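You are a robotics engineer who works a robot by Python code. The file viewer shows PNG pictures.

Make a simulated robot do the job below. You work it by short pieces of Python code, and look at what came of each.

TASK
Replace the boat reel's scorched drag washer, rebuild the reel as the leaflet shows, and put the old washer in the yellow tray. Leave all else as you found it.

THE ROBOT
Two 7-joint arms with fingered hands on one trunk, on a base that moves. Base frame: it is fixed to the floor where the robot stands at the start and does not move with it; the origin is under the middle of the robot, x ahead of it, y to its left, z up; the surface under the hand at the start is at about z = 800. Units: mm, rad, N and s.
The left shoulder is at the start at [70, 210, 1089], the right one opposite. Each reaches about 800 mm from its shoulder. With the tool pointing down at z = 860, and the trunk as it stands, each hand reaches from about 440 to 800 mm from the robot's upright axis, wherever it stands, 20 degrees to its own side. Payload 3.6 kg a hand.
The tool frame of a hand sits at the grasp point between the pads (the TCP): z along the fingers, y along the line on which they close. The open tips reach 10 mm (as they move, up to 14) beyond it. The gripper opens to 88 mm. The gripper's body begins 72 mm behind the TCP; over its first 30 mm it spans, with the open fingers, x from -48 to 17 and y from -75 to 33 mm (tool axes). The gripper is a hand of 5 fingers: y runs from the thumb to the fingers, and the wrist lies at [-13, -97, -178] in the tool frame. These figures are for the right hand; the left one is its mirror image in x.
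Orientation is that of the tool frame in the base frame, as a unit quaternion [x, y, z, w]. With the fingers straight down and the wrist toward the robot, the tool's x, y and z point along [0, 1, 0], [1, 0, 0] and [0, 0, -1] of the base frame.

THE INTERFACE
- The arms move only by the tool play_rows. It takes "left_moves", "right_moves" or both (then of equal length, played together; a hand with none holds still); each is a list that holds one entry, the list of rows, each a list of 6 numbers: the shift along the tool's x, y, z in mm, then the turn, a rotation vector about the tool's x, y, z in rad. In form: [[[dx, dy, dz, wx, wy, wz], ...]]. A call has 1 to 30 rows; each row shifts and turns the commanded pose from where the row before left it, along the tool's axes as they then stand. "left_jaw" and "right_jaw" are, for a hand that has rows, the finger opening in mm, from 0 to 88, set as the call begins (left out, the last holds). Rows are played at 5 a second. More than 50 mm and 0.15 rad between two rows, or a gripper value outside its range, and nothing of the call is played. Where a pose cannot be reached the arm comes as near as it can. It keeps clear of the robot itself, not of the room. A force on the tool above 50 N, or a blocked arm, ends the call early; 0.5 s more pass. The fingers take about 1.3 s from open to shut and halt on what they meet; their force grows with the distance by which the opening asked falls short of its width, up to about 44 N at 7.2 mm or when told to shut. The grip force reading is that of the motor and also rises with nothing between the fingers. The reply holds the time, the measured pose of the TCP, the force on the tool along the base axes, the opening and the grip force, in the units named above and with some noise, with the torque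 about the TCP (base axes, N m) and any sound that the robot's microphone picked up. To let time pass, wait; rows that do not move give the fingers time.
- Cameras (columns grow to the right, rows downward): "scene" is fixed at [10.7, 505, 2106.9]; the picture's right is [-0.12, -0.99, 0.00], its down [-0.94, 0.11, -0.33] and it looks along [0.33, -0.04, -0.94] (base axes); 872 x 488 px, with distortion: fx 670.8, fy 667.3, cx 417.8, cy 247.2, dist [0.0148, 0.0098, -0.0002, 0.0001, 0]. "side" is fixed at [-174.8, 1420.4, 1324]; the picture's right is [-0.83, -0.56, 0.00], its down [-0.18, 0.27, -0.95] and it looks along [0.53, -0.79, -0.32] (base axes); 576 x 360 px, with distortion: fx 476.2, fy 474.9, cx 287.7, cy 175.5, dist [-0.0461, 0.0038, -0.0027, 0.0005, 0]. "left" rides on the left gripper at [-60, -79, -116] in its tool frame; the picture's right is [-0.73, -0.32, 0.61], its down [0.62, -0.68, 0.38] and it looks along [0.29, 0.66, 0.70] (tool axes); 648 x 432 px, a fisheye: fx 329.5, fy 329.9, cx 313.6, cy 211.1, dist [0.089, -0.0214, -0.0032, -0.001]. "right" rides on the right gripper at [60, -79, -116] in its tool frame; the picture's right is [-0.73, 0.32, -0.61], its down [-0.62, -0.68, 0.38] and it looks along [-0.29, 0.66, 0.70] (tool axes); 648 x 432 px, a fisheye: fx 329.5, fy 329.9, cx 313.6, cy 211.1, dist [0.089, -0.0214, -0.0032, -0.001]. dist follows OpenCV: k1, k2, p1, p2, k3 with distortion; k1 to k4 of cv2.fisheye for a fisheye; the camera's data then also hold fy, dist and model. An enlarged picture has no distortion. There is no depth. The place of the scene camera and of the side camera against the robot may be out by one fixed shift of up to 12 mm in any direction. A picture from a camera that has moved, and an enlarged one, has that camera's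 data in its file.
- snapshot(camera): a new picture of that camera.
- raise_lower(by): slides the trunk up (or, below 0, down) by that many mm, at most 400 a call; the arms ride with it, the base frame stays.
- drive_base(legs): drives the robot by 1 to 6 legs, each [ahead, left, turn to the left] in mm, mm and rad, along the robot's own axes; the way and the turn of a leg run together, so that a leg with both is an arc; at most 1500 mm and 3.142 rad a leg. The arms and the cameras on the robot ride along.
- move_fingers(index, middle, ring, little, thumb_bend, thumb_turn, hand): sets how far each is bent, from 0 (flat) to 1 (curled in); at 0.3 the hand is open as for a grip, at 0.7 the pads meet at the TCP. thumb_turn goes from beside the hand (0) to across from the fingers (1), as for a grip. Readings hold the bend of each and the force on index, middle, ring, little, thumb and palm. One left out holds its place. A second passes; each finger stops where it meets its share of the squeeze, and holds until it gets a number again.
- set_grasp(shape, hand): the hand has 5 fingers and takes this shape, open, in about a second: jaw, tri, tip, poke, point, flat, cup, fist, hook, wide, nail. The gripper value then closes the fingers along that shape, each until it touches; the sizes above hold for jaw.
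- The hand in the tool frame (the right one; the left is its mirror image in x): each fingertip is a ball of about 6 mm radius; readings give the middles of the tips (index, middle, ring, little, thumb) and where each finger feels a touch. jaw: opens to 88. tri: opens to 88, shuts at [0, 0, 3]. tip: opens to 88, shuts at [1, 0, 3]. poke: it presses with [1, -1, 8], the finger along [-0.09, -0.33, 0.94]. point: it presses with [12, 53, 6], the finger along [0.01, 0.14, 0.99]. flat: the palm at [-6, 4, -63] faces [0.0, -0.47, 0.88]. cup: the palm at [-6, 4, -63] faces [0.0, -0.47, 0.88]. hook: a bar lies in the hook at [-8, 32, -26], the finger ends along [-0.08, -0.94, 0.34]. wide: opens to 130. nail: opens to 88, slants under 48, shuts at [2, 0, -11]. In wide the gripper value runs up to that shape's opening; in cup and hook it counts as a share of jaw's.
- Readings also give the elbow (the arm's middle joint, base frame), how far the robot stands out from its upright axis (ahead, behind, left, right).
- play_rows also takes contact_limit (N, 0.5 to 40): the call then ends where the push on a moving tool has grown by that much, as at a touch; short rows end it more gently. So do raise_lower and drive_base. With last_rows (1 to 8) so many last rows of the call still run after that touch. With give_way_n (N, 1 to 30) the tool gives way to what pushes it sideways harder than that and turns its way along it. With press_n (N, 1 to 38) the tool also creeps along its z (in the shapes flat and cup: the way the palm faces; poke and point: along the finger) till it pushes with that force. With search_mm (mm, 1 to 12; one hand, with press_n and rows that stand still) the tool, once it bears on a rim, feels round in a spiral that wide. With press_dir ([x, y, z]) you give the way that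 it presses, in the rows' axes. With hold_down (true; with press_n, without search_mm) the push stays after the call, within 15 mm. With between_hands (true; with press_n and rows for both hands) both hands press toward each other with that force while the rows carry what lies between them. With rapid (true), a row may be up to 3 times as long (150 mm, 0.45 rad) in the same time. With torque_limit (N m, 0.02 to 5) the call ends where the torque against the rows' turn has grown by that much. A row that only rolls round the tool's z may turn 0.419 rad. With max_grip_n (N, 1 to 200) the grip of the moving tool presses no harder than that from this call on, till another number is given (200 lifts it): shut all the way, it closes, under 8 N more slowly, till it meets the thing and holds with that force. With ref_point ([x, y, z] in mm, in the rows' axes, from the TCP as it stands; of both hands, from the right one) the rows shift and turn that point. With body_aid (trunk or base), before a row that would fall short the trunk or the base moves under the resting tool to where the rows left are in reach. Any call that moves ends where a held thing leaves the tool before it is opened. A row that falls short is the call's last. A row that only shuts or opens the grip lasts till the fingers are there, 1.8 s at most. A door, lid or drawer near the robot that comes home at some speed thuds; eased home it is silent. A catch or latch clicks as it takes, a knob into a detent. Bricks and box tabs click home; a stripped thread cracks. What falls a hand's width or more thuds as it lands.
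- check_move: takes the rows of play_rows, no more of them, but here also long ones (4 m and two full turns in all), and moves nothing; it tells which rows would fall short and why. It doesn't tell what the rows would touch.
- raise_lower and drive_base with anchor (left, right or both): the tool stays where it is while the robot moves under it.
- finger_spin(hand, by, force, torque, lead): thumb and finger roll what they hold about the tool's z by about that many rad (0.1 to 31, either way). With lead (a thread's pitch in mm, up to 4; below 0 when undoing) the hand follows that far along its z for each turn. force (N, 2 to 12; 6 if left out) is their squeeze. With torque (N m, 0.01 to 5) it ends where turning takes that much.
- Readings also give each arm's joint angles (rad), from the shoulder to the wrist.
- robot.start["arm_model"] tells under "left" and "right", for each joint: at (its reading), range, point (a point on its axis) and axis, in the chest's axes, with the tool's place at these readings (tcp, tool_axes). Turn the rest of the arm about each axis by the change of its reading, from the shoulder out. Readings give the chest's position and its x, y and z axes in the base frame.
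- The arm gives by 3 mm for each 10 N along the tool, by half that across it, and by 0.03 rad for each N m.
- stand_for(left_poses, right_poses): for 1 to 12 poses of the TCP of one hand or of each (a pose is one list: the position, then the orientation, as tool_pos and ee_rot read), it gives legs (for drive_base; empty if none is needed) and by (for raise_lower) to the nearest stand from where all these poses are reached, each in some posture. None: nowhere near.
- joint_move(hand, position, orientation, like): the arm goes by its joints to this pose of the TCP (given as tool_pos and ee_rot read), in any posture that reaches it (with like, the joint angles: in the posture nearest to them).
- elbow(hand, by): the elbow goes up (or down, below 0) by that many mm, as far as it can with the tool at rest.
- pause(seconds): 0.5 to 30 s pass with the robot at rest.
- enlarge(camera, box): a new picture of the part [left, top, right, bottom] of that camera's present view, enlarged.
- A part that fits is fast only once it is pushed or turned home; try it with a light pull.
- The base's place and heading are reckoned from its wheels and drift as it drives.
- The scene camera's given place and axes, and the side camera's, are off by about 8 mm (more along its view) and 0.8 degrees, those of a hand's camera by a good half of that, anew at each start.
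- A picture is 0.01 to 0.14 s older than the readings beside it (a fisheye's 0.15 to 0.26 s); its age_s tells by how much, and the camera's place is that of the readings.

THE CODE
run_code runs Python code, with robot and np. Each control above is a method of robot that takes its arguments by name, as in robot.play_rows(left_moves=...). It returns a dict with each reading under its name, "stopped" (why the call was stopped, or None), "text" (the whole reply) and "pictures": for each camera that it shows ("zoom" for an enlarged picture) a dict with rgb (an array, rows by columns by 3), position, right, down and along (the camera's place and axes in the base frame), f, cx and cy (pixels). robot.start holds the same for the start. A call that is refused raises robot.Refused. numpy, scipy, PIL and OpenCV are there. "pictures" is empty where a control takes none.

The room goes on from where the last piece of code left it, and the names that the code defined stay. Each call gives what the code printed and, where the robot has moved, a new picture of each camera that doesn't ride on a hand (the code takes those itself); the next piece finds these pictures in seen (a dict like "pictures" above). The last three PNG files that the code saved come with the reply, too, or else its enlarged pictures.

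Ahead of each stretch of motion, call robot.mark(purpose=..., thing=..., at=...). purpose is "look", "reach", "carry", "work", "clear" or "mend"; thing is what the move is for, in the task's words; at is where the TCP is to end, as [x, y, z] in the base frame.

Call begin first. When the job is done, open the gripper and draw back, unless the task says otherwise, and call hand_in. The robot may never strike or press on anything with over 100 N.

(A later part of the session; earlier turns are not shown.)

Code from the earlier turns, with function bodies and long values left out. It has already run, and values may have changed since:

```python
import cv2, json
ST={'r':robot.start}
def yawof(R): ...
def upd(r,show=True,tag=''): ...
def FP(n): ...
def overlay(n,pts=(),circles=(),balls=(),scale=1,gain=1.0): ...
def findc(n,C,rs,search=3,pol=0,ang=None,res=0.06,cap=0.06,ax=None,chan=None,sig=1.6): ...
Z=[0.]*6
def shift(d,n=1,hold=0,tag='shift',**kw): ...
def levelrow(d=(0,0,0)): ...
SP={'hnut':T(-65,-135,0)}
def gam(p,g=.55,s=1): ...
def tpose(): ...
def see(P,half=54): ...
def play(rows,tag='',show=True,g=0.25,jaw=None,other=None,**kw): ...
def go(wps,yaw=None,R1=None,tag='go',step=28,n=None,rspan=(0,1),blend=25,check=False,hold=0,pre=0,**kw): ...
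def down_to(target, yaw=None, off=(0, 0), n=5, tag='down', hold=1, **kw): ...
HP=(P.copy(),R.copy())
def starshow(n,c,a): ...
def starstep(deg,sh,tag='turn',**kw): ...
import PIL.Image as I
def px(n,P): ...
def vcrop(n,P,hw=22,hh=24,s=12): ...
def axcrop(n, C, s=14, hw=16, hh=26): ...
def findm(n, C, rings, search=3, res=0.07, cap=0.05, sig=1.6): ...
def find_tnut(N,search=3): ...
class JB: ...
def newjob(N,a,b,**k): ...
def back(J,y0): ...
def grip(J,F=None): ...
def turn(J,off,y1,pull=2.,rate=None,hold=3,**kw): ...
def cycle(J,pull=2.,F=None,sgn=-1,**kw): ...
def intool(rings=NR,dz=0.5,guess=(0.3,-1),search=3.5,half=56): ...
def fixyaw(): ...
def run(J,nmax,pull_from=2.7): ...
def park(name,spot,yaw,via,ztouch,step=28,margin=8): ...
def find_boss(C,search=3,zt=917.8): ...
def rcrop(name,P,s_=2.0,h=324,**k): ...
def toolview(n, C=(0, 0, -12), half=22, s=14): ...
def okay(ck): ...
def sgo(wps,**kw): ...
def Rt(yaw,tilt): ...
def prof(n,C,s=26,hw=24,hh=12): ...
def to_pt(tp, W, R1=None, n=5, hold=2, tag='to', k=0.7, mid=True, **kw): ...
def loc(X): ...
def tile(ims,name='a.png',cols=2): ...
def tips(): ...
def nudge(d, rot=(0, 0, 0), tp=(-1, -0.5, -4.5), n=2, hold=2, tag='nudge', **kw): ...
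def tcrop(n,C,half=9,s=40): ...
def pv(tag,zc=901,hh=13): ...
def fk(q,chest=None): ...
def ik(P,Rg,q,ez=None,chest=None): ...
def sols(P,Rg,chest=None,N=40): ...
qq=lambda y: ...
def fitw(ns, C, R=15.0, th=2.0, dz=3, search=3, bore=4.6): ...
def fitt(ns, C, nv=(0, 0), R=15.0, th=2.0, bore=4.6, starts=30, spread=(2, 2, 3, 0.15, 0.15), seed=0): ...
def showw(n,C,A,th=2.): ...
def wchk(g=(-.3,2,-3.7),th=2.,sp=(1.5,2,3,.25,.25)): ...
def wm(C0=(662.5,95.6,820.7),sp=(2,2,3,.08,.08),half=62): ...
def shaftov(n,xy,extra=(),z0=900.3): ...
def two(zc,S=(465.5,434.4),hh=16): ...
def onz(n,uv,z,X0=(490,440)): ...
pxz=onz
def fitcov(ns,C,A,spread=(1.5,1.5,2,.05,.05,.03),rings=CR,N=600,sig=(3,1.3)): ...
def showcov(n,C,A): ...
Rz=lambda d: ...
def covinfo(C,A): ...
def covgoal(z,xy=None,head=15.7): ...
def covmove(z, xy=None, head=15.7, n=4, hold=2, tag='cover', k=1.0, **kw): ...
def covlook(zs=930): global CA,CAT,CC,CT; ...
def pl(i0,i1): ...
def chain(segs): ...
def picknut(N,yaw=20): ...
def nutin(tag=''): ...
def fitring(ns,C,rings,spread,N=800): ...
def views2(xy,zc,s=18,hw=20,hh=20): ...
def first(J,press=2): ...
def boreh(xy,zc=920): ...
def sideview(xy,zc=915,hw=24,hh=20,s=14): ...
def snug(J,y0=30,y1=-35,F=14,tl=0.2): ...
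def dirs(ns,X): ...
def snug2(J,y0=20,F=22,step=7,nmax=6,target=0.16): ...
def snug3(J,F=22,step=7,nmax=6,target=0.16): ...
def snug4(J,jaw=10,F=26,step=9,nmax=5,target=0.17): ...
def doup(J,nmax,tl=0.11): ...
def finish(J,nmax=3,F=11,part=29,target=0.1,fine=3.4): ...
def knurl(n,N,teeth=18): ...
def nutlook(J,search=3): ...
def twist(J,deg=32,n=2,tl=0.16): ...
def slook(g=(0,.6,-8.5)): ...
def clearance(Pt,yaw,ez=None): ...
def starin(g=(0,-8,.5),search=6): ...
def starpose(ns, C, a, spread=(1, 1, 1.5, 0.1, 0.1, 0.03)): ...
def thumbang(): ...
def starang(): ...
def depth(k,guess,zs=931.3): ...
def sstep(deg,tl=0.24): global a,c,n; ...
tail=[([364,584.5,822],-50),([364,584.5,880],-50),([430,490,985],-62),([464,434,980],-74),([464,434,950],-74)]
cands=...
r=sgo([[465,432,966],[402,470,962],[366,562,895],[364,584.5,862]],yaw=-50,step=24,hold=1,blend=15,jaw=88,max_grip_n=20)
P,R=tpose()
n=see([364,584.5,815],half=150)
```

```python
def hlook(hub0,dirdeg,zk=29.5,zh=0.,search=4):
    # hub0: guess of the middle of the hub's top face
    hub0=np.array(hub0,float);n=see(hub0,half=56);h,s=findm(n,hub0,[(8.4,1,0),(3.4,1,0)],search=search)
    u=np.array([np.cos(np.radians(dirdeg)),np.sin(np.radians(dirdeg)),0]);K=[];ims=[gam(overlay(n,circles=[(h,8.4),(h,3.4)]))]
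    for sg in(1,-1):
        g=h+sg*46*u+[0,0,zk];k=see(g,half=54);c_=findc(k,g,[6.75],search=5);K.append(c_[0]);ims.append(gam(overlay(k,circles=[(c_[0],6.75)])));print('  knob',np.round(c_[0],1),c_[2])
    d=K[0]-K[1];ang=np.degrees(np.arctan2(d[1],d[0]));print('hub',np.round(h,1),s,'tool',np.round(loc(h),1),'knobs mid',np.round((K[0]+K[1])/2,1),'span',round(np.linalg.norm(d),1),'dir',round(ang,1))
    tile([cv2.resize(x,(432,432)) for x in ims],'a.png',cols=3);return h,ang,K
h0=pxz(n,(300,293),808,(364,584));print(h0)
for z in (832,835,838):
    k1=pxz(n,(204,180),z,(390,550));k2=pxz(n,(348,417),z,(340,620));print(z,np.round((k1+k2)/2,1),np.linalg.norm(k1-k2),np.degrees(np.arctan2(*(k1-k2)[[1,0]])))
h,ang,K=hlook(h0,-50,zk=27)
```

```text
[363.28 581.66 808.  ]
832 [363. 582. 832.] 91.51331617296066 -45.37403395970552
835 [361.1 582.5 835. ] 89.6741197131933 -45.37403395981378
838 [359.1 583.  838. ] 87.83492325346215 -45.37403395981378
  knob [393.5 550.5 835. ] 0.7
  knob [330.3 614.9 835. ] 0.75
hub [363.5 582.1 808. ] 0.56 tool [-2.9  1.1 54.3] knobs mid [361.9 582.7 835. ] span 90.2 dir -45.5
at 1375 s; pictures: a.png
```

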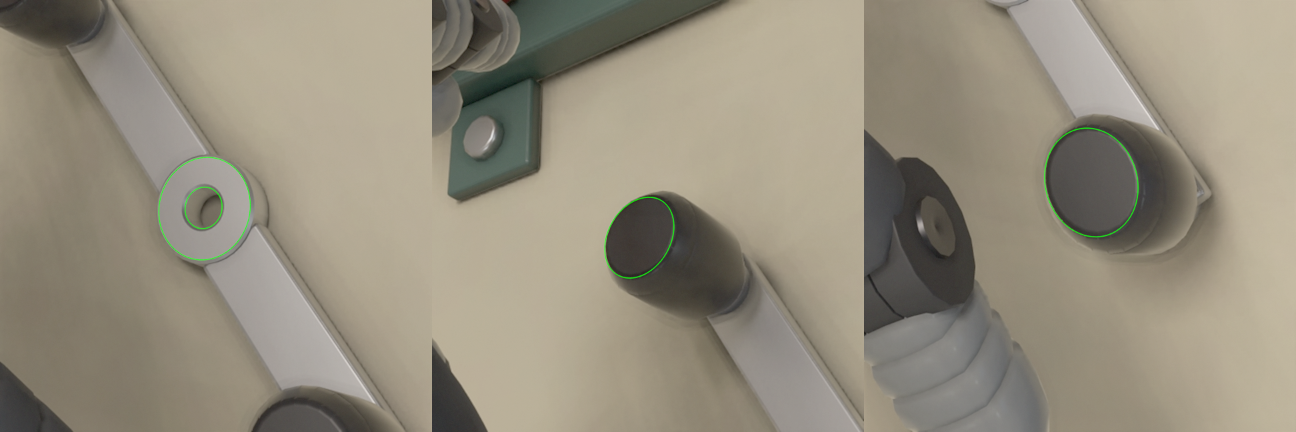

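```python
P,R=tpose();print(P,np.degrees(yawof(R)),ST['cmd'][0])
s=robot.snapshot(camera='scene')['pictures']['scene'];l=robot.snapshot(camera='left')['pictures']['left']
I.fromarray(s['rgb']).save('a.png');I.fromarray(l['rgb']).save('b.png')
```

```text
[364.73 584.69 862.28] -50.13625373617151 [364.2  584.55 862.05]
at 1375 s; pictures: a.png, b.png
```

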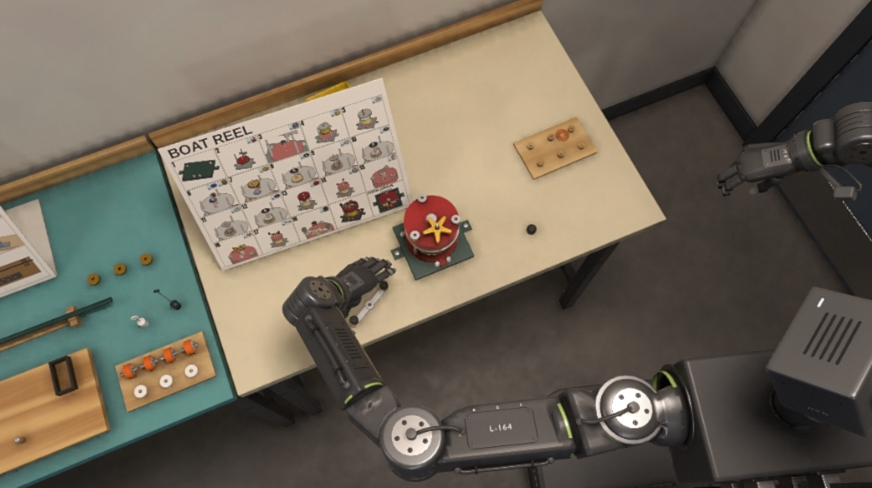

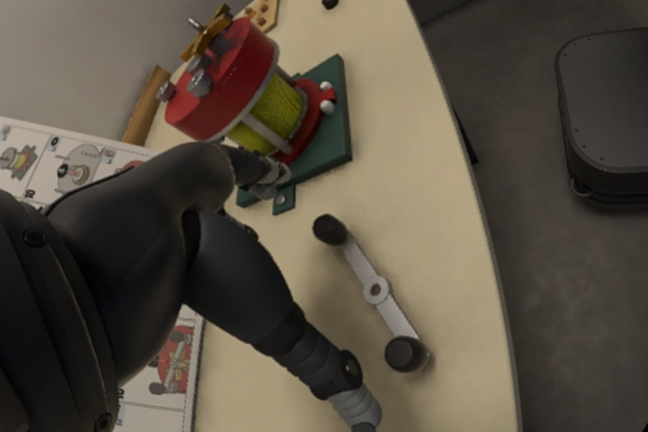

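```python
robot.mark(purpose='reach',thing='handle',at=[363.5,582,821.4])
r=down_to([363.5,582.1,821.6],yaw=-45.5,off=(1,0),n=5,hold=2,jaw=117,contact_limit=None) if False else down_to([363.5,582.1,821.6],yaw=-45.5,off=(1,0),n=5,hold=2,jaw=117)
print(r['left_fingertips'])
h,ang,K=hlook([363.5,582.1,808],-45.5,zk=24)
print([np.round(loc(k),1) for k in K])
I.fromarray(FP(ST['pic'])['rgb']).save('b.png')
```

```text
[down] t=1376.7 P=[362.16 581.82 820.98] err=[-0.26  0.53 -0.46] yaw=-45.3 tilt=[-2. -2.] F=[ 0.28  0.05 -0.05] Mz=-0.03 open=117.6 ff=[0.0, 0.1, 0.0, 0.1, 0.0] elb=1090 
[[-4.8, 63.7, -6.9], [9.5, 65.0, -6.5], [22.7, 64.9, -9.3], [36.8, 61.2, -26.8], [-0.3, -64.9, -7.6]]
  knob [395.1 549.8 832. ] 0.67
  knob [330.5 613.7 832. ] 0.48
hub [362.7 581.9 808. ] 0.5 tool [ 0.5  0.3 13. ] knobs mid [362.8 581.8 832. ] span 90.9 dir -44.7
[array([  0.9,  45.9, -11. ]), array([ -0.2, -45. , -11. ])]
at 1377 s; pictures: scene, side, a.png, b.png
```

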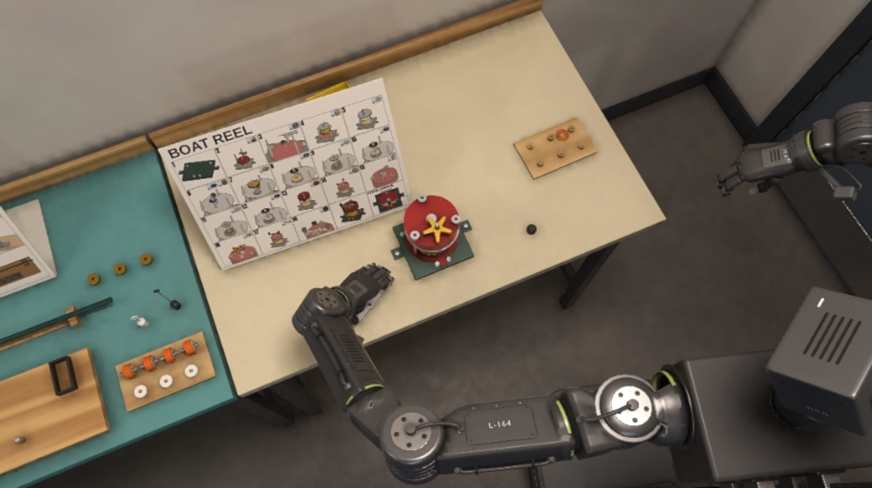

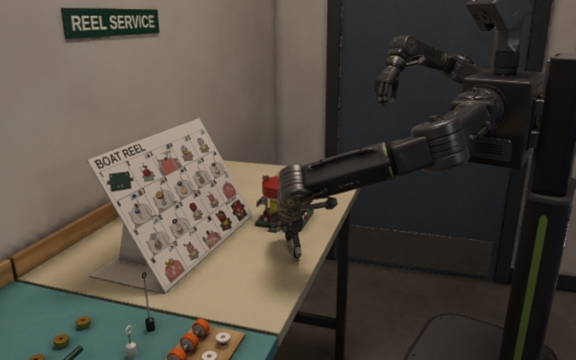

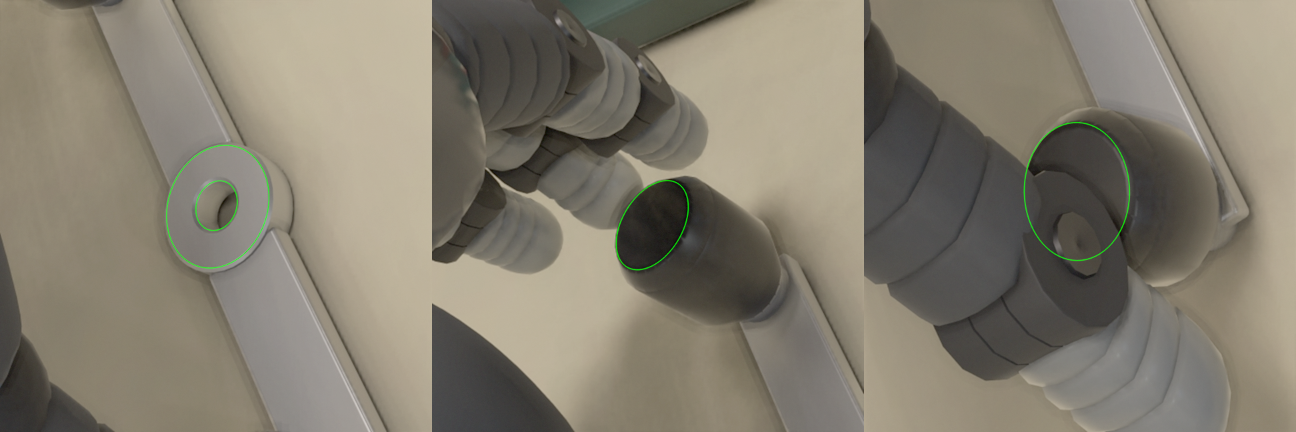

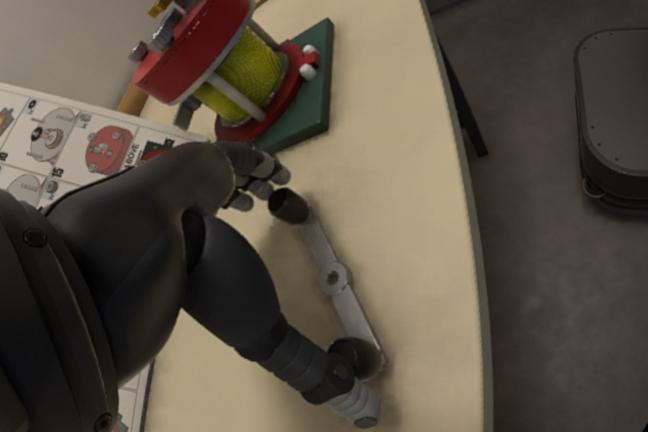

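```python
r=play([Z,Z,Z],tag='close',jaw=0,max_grip_n=6,g=0)
ff=r['left_finger forces']
if min(ff[0]+ff[1],ff[4])<2: r=play([Z,Z],tag='close2',g=0)
print(r['left_fingertips'],r.get('left_touch'))
print([k for k in r.keys()])
h,ang,K=hlook([362.7,581.9,808],-45.5,zk=24)
I.fromarray(FP(ST['pic'])['rgb']).save('b.png')
```

```text
[close] t=1378.3 P=[361.82 582.17 822.94] err=[-0.53  0.74  1.62] yaw=-45.5 tilt=[ 1. -2.] F=[0.03 0.35 0.47] Mz=0.03 open=102.4 ff=[2.7, 3.8, 0.0, 0.0, 6.1] elb=1090 
[[-6.2, 56.4, -2.0], [9.6, 58.3, -0.3], [22.5, 51.4, -0.3], [35.4, 49.1, -16.9], [0.1, -58.4, -2.9]] [[-3.4, 52.7, -6.3], [7.7, 55.1, -1.4], None, None, [-0.9, -52.1, -6.9]]
['stopped', 'text', 'time_s', 'left_tool_pos', 'left_ee_rot', 'left_contact_force', 'left_mean force', 'left_moment', 'left_opening', 'left_grip_force', 'left_shape', 'left_bend', 'left_finger forces', 'left_fingertips', 'left_touch', 'left_joint angles', 'left_elbow', 'right_tool_pos', 'right_ee_rot', 'right_contact_force', 'right_mean force', 'right_moment', 'right_opening', 'right_grip_force', 'right_shape', 'right_bend', 'right_finger forces', 'right_fingertips', 'right_joint angles', 'right_elbow', "left joints allow a turn about the tool's z of", 'trunk travel left (down, up)', 'robot x, y, heading', 'stands out', 'chest position', 'chest axes', 'pictures']
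  knob [399.4 550.5 832. ] 0.56
  knob [329.8 611.9 832. ] 0.52
hub [363.9 581.5 808. ] 0.48 tool [ 1.   1.9 14.9] knobs mid [364.6 581.2 832. ] span 92.9 dir -41.4
at 1378 s; pictures: scene, side, a.png, b.png
```

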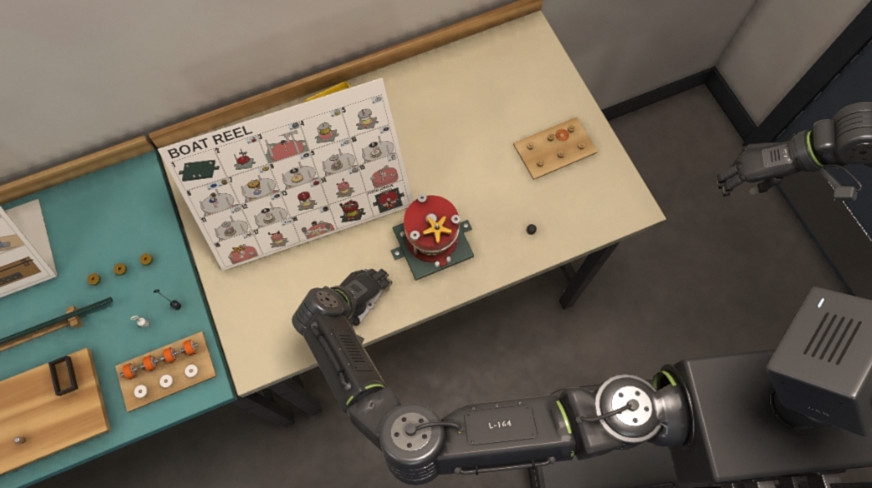

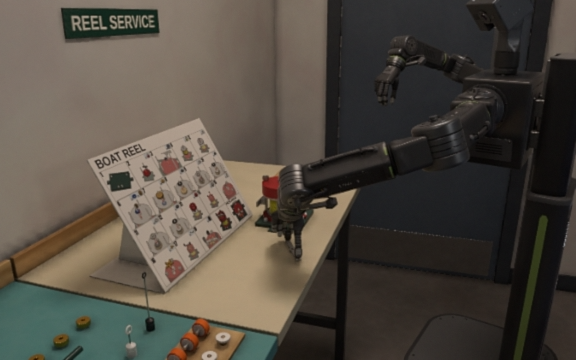

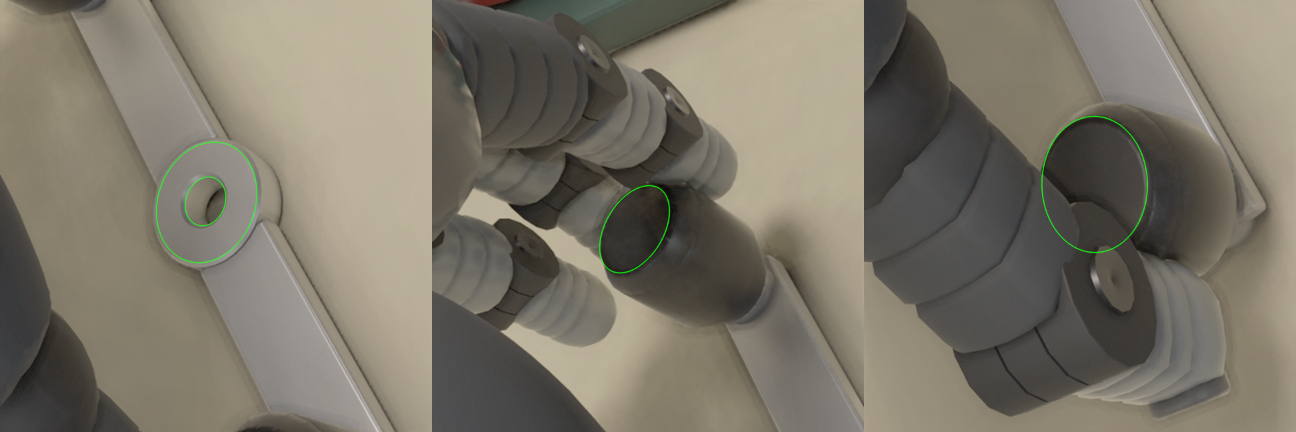

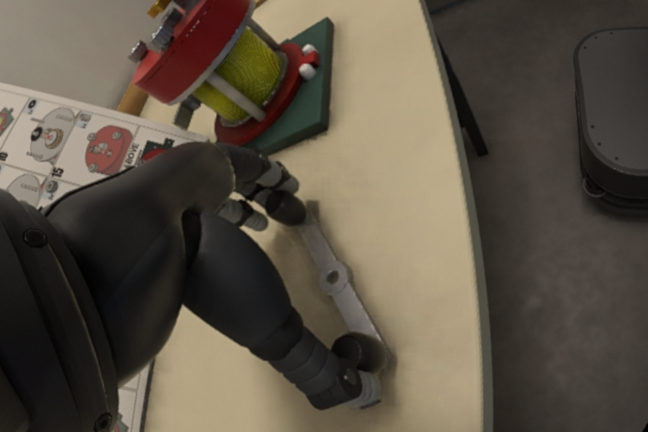

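```python
robot.mark(purpose='carry',thing='handle',at=[464,434,950])
c,Q=ST['cmd']
print(chain([((364,583,880),-47),((430,490,985),-62),((463,434.5,978),-76)]))
r=go([c+[0,0,10],c+[0,0,30]],n=4,tag='lift',max_grip_n=4.5,hold=1)
print(r['left_touch'])
P,R=tpose();n=see(P+R@[1,1.9,14.9],half=56);h,s=findm(n,P+R@[1,1.9,14.9],[(8.4,1,0),(3.4,1,0)],search=4);print(np.round(loc(h),1),s)
I.fromarray(np.hstack([cv2.resize(gam(overlay(n,circles=[(h,8.4),(h,3.4)])),(432,432)),FP(ST['pic'])['rgb']])).save('a.png')
```

```text
every row is in reach
[lift] t=1379.5 P=[362.42 582.42 851.84] err=[0.07 0.99 0.52] yaw=-45.4 tilt=[-1. -1.] F=[-0.6 -0.1  0. ] Mz=0.0 open=101.2 ff=[2.7, 4.3, 0.1, 0.0, 5.7] elb=1093 
[[-3.1, 52.8, -6.5], [8.0, 55.0, -0.2], None, None, [-0.2, -53.4, -6.4]]
[-0.3  0.7 14.9] 0.47
at 1380 s; pictures: scene, side, a.png
```

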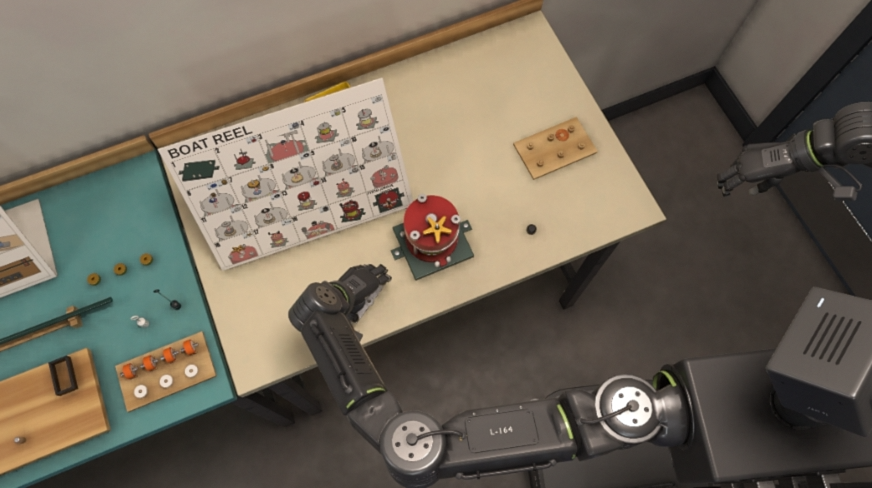

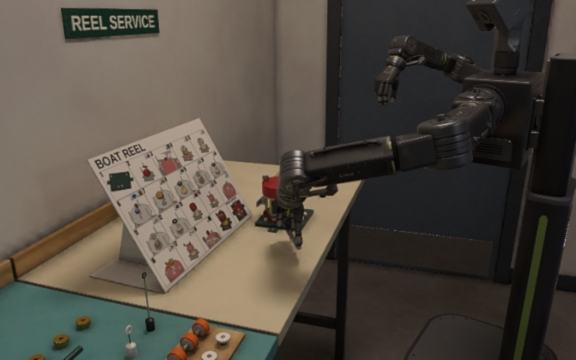

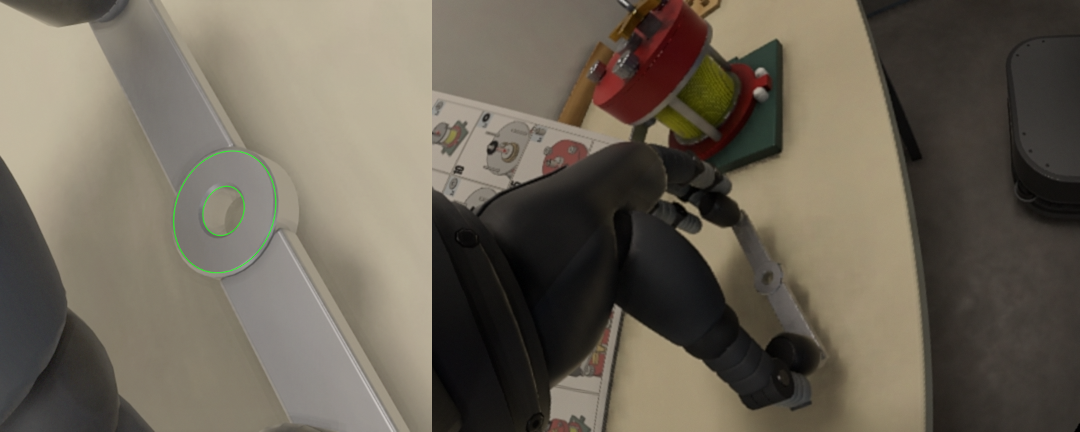

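```python
r=sgo([[368,576,945],[430,485,985],[463.8,434.5,976]],yaw=-76.5,step=22,hold=2,blend=30,tag='carry')
print(r['left_touch'])
P,R=tpose();g=P+R@[-.3,.7,14.9];n=see(g,half=70);h,s=findm(n,g,[(8.4,1,0),(3.4,1,0)],search=4);print('hub',np.round(h,1),np.round(loc(h),1),s)
I.fromarray(np.hstack([cv2.resize(gam(overlay(n,circles=[(h,8.4),(h,3.4),([463.8,434,945.5],2)])),(600,600)),cv2.resize(FP(ST['pic'])['rgb'],(900,600))])).save('a.png')
ns=views2([463.8,434],946,s=14,hw=26,hh=24);dirs(ns,[463.8,434,946])
```

```text
[carry] t=1383.5 P=[464.23 434.72 975.31] err=[ 0.43  0.22 -0.69] yaw=-76.4 tilt=[-3.  0.] F=[ 0.64 -0.05  0.27] Mz=0.04 open=101.2 ff=[2.5, 4.2, 0.0, 0.0, 5.4] elb=1200 
[[-3.1, 53.1, -6.1], [8.5, 53.9, 0.1], None, None, [-1.5, -53.4, -5.8]]
hub [463.8 433.9 960.4] [-0.6  0.7 14.9] 0.56
L607 d [ 0.76 -0.65] e [-0.65 -0.76] tan 1.46
R606 d [0.2  0.98] e [ 0.98 -0.2 ] tan 0.38
at 1384 s; pictures: scene, side, a.png, b.png
```

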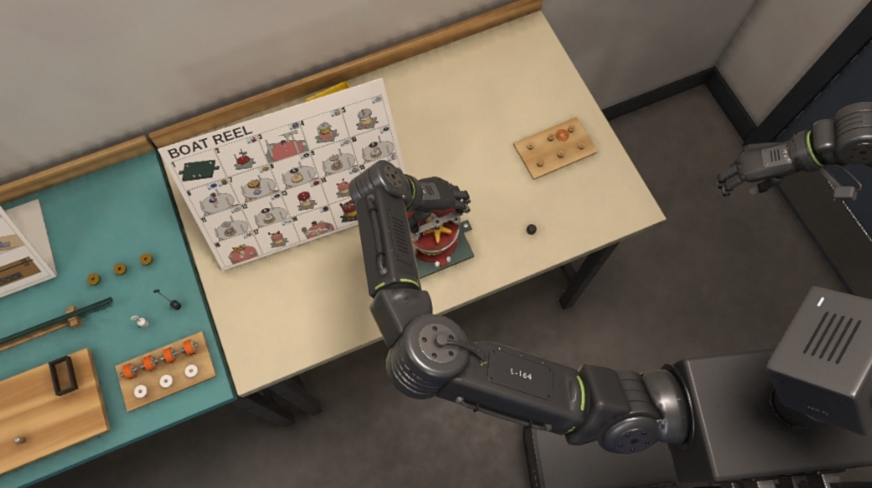

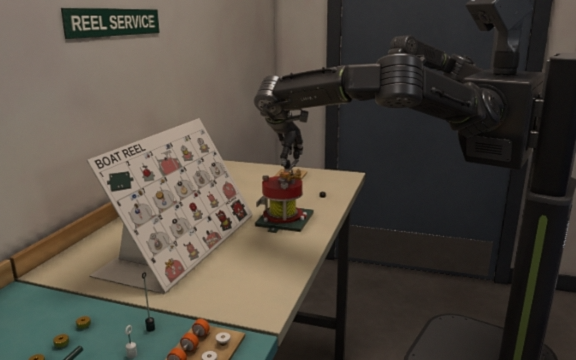

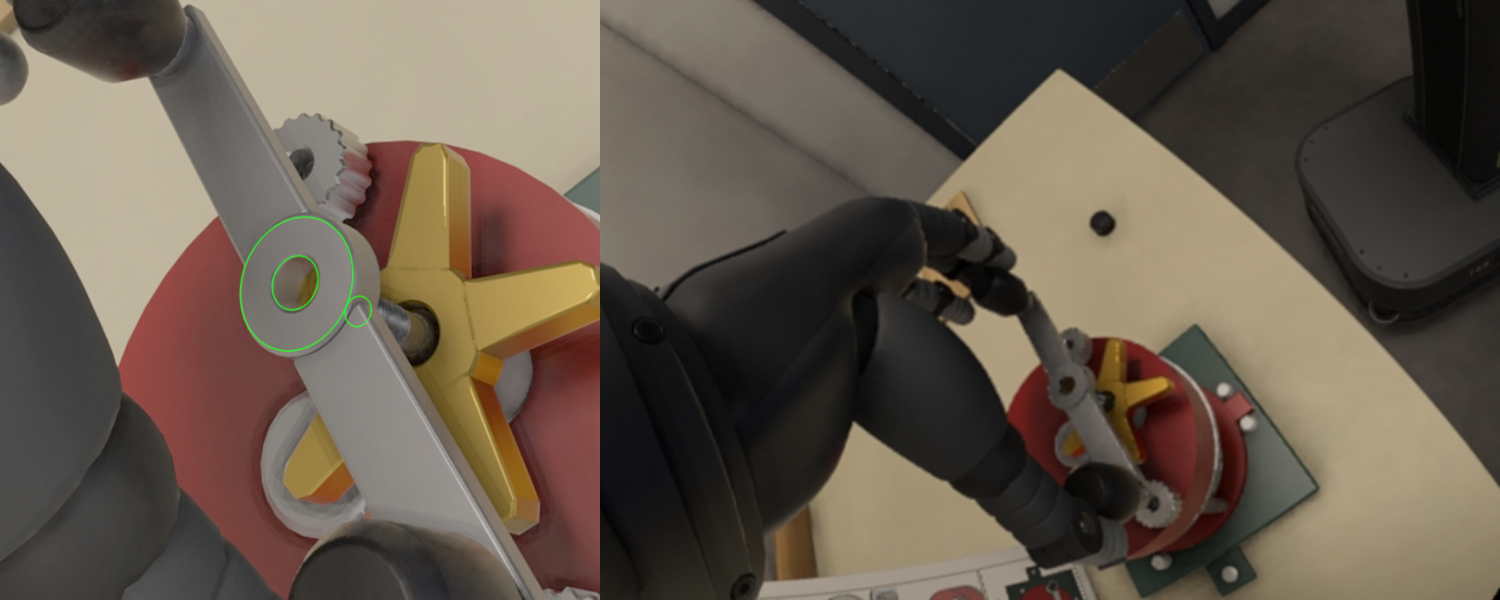

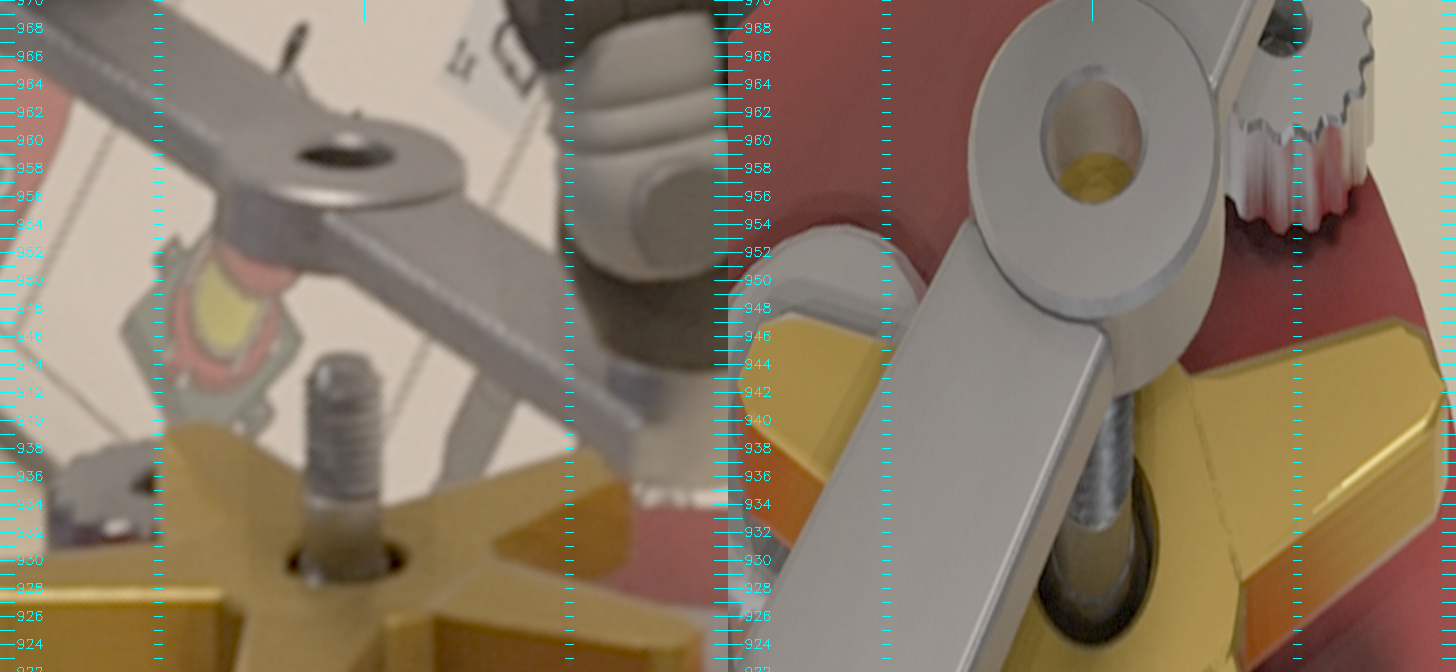

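```python
r=shift([0,0,-15],n=7,hold=1,tag='lower',contact_limit=1.2)
print(r['left_touch'])
P,R=tpose();g=P+R@[-.6,.7,14.9];n=see(g,half=70);h,s=findm(n,g,[(8.4,1,0),(3.4,1,0)],search=4);print('hub',np.round(h,1),np.round(loc(h),1),s)
ns=views2([463.8,434],942,s=14,hw=26,hh=24)
```

```text
[lower] t=1385.5 P=[463.64 432.44 963.35] err=[-0.26 -2.11  2.52] yaw=-76.3 tilt=[-2. -0.] F=[ 0.2 -2.6  0.8] Mz=0.01 open=94.4 ff=[1.1, 1.5, 0.1, 0.1, 0.1] elb=1194 ['stopped in row 8 (left hand): the held thing left the tool; the commanded pose is now the measured one']
[[-2.5, 46.6, -2.3], [7.9, 48.6, 1.8], None, None, None]
hub [460.4 433.4 948.5] [-2.9 -1.7 14.9] 0.37
at 1386 s; pictures: scene, side, b.png
```

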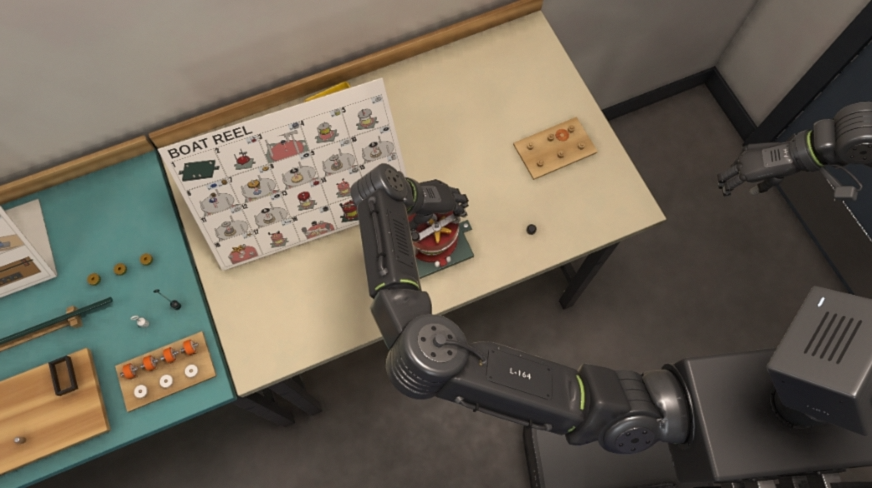

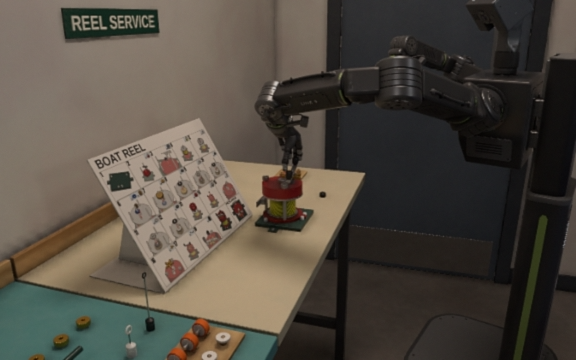

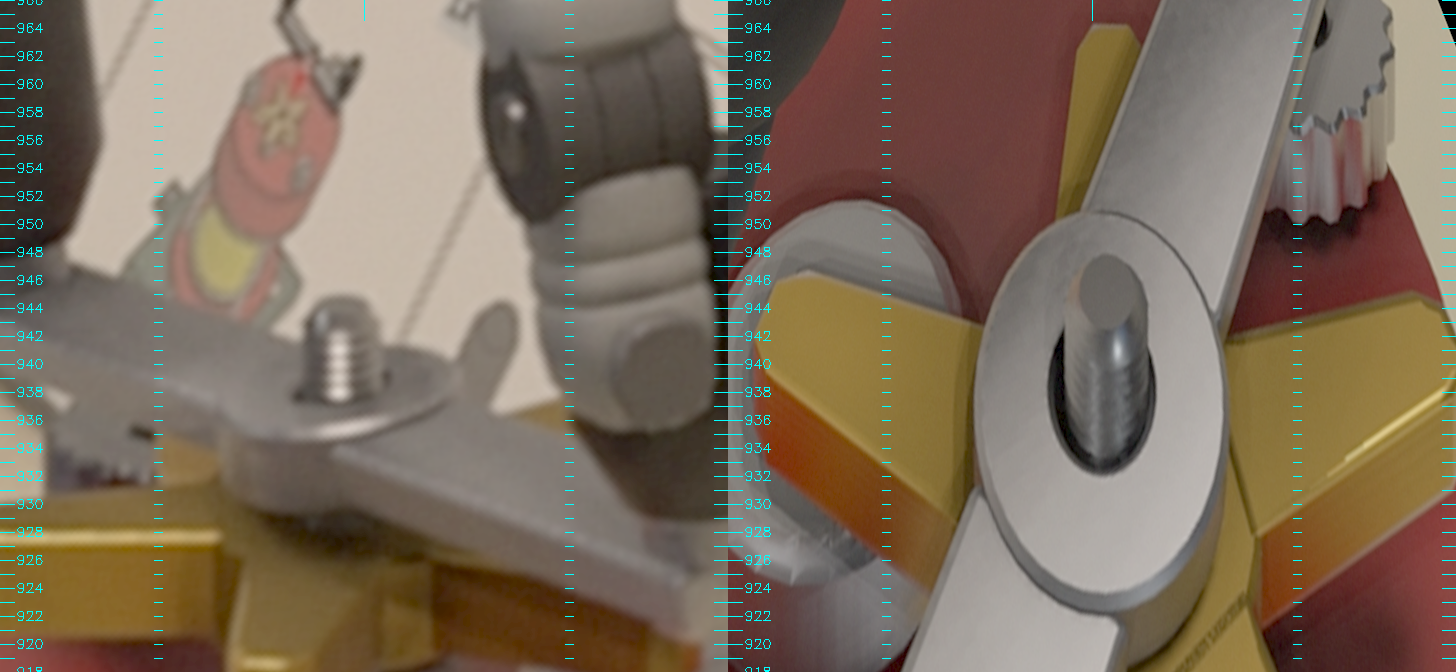

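```python
I.fromarray(FP(ST['pic'])['rgb']).save('c.png')
robot.mark(purpose='clear',thing='handle',at=[463.7,434,965])
r=play([levelrow([0,1.5,0]),Z,Z],tag='open',jaw=122,max_grip_n=20,g=0)
ns=views2([463.8,434],938,s=14,hw=26,hh=24)
h,ang,K=hlook([463.8,434,937.1],-74,zk=24)
```

```text
[open] t=1386.6 P=[462.94 435.11 962.69] err=[-0.7   1.17 -0.66] yaw=-76.3 tilt=[-2. -0.] F=[ 0.21  0.21 -0.02] Mz=-0.02 open=123.2 ff=[0.1, 0.0, 0.0, 0.0, 0.0] elb=1194 
  knob [481.1 391.  961.1] 0.63
  knob [445.6 477.1 961.1] 0.71
hub [463.3 435.  937.1] 0.58 tool [ 0.3  0.2 25.6] knobs mid [463.3 434.1 961.1] span 93.1 dir -67.6
at 1387 s; pictures: scene, side, c.png, b.png, a.png
```

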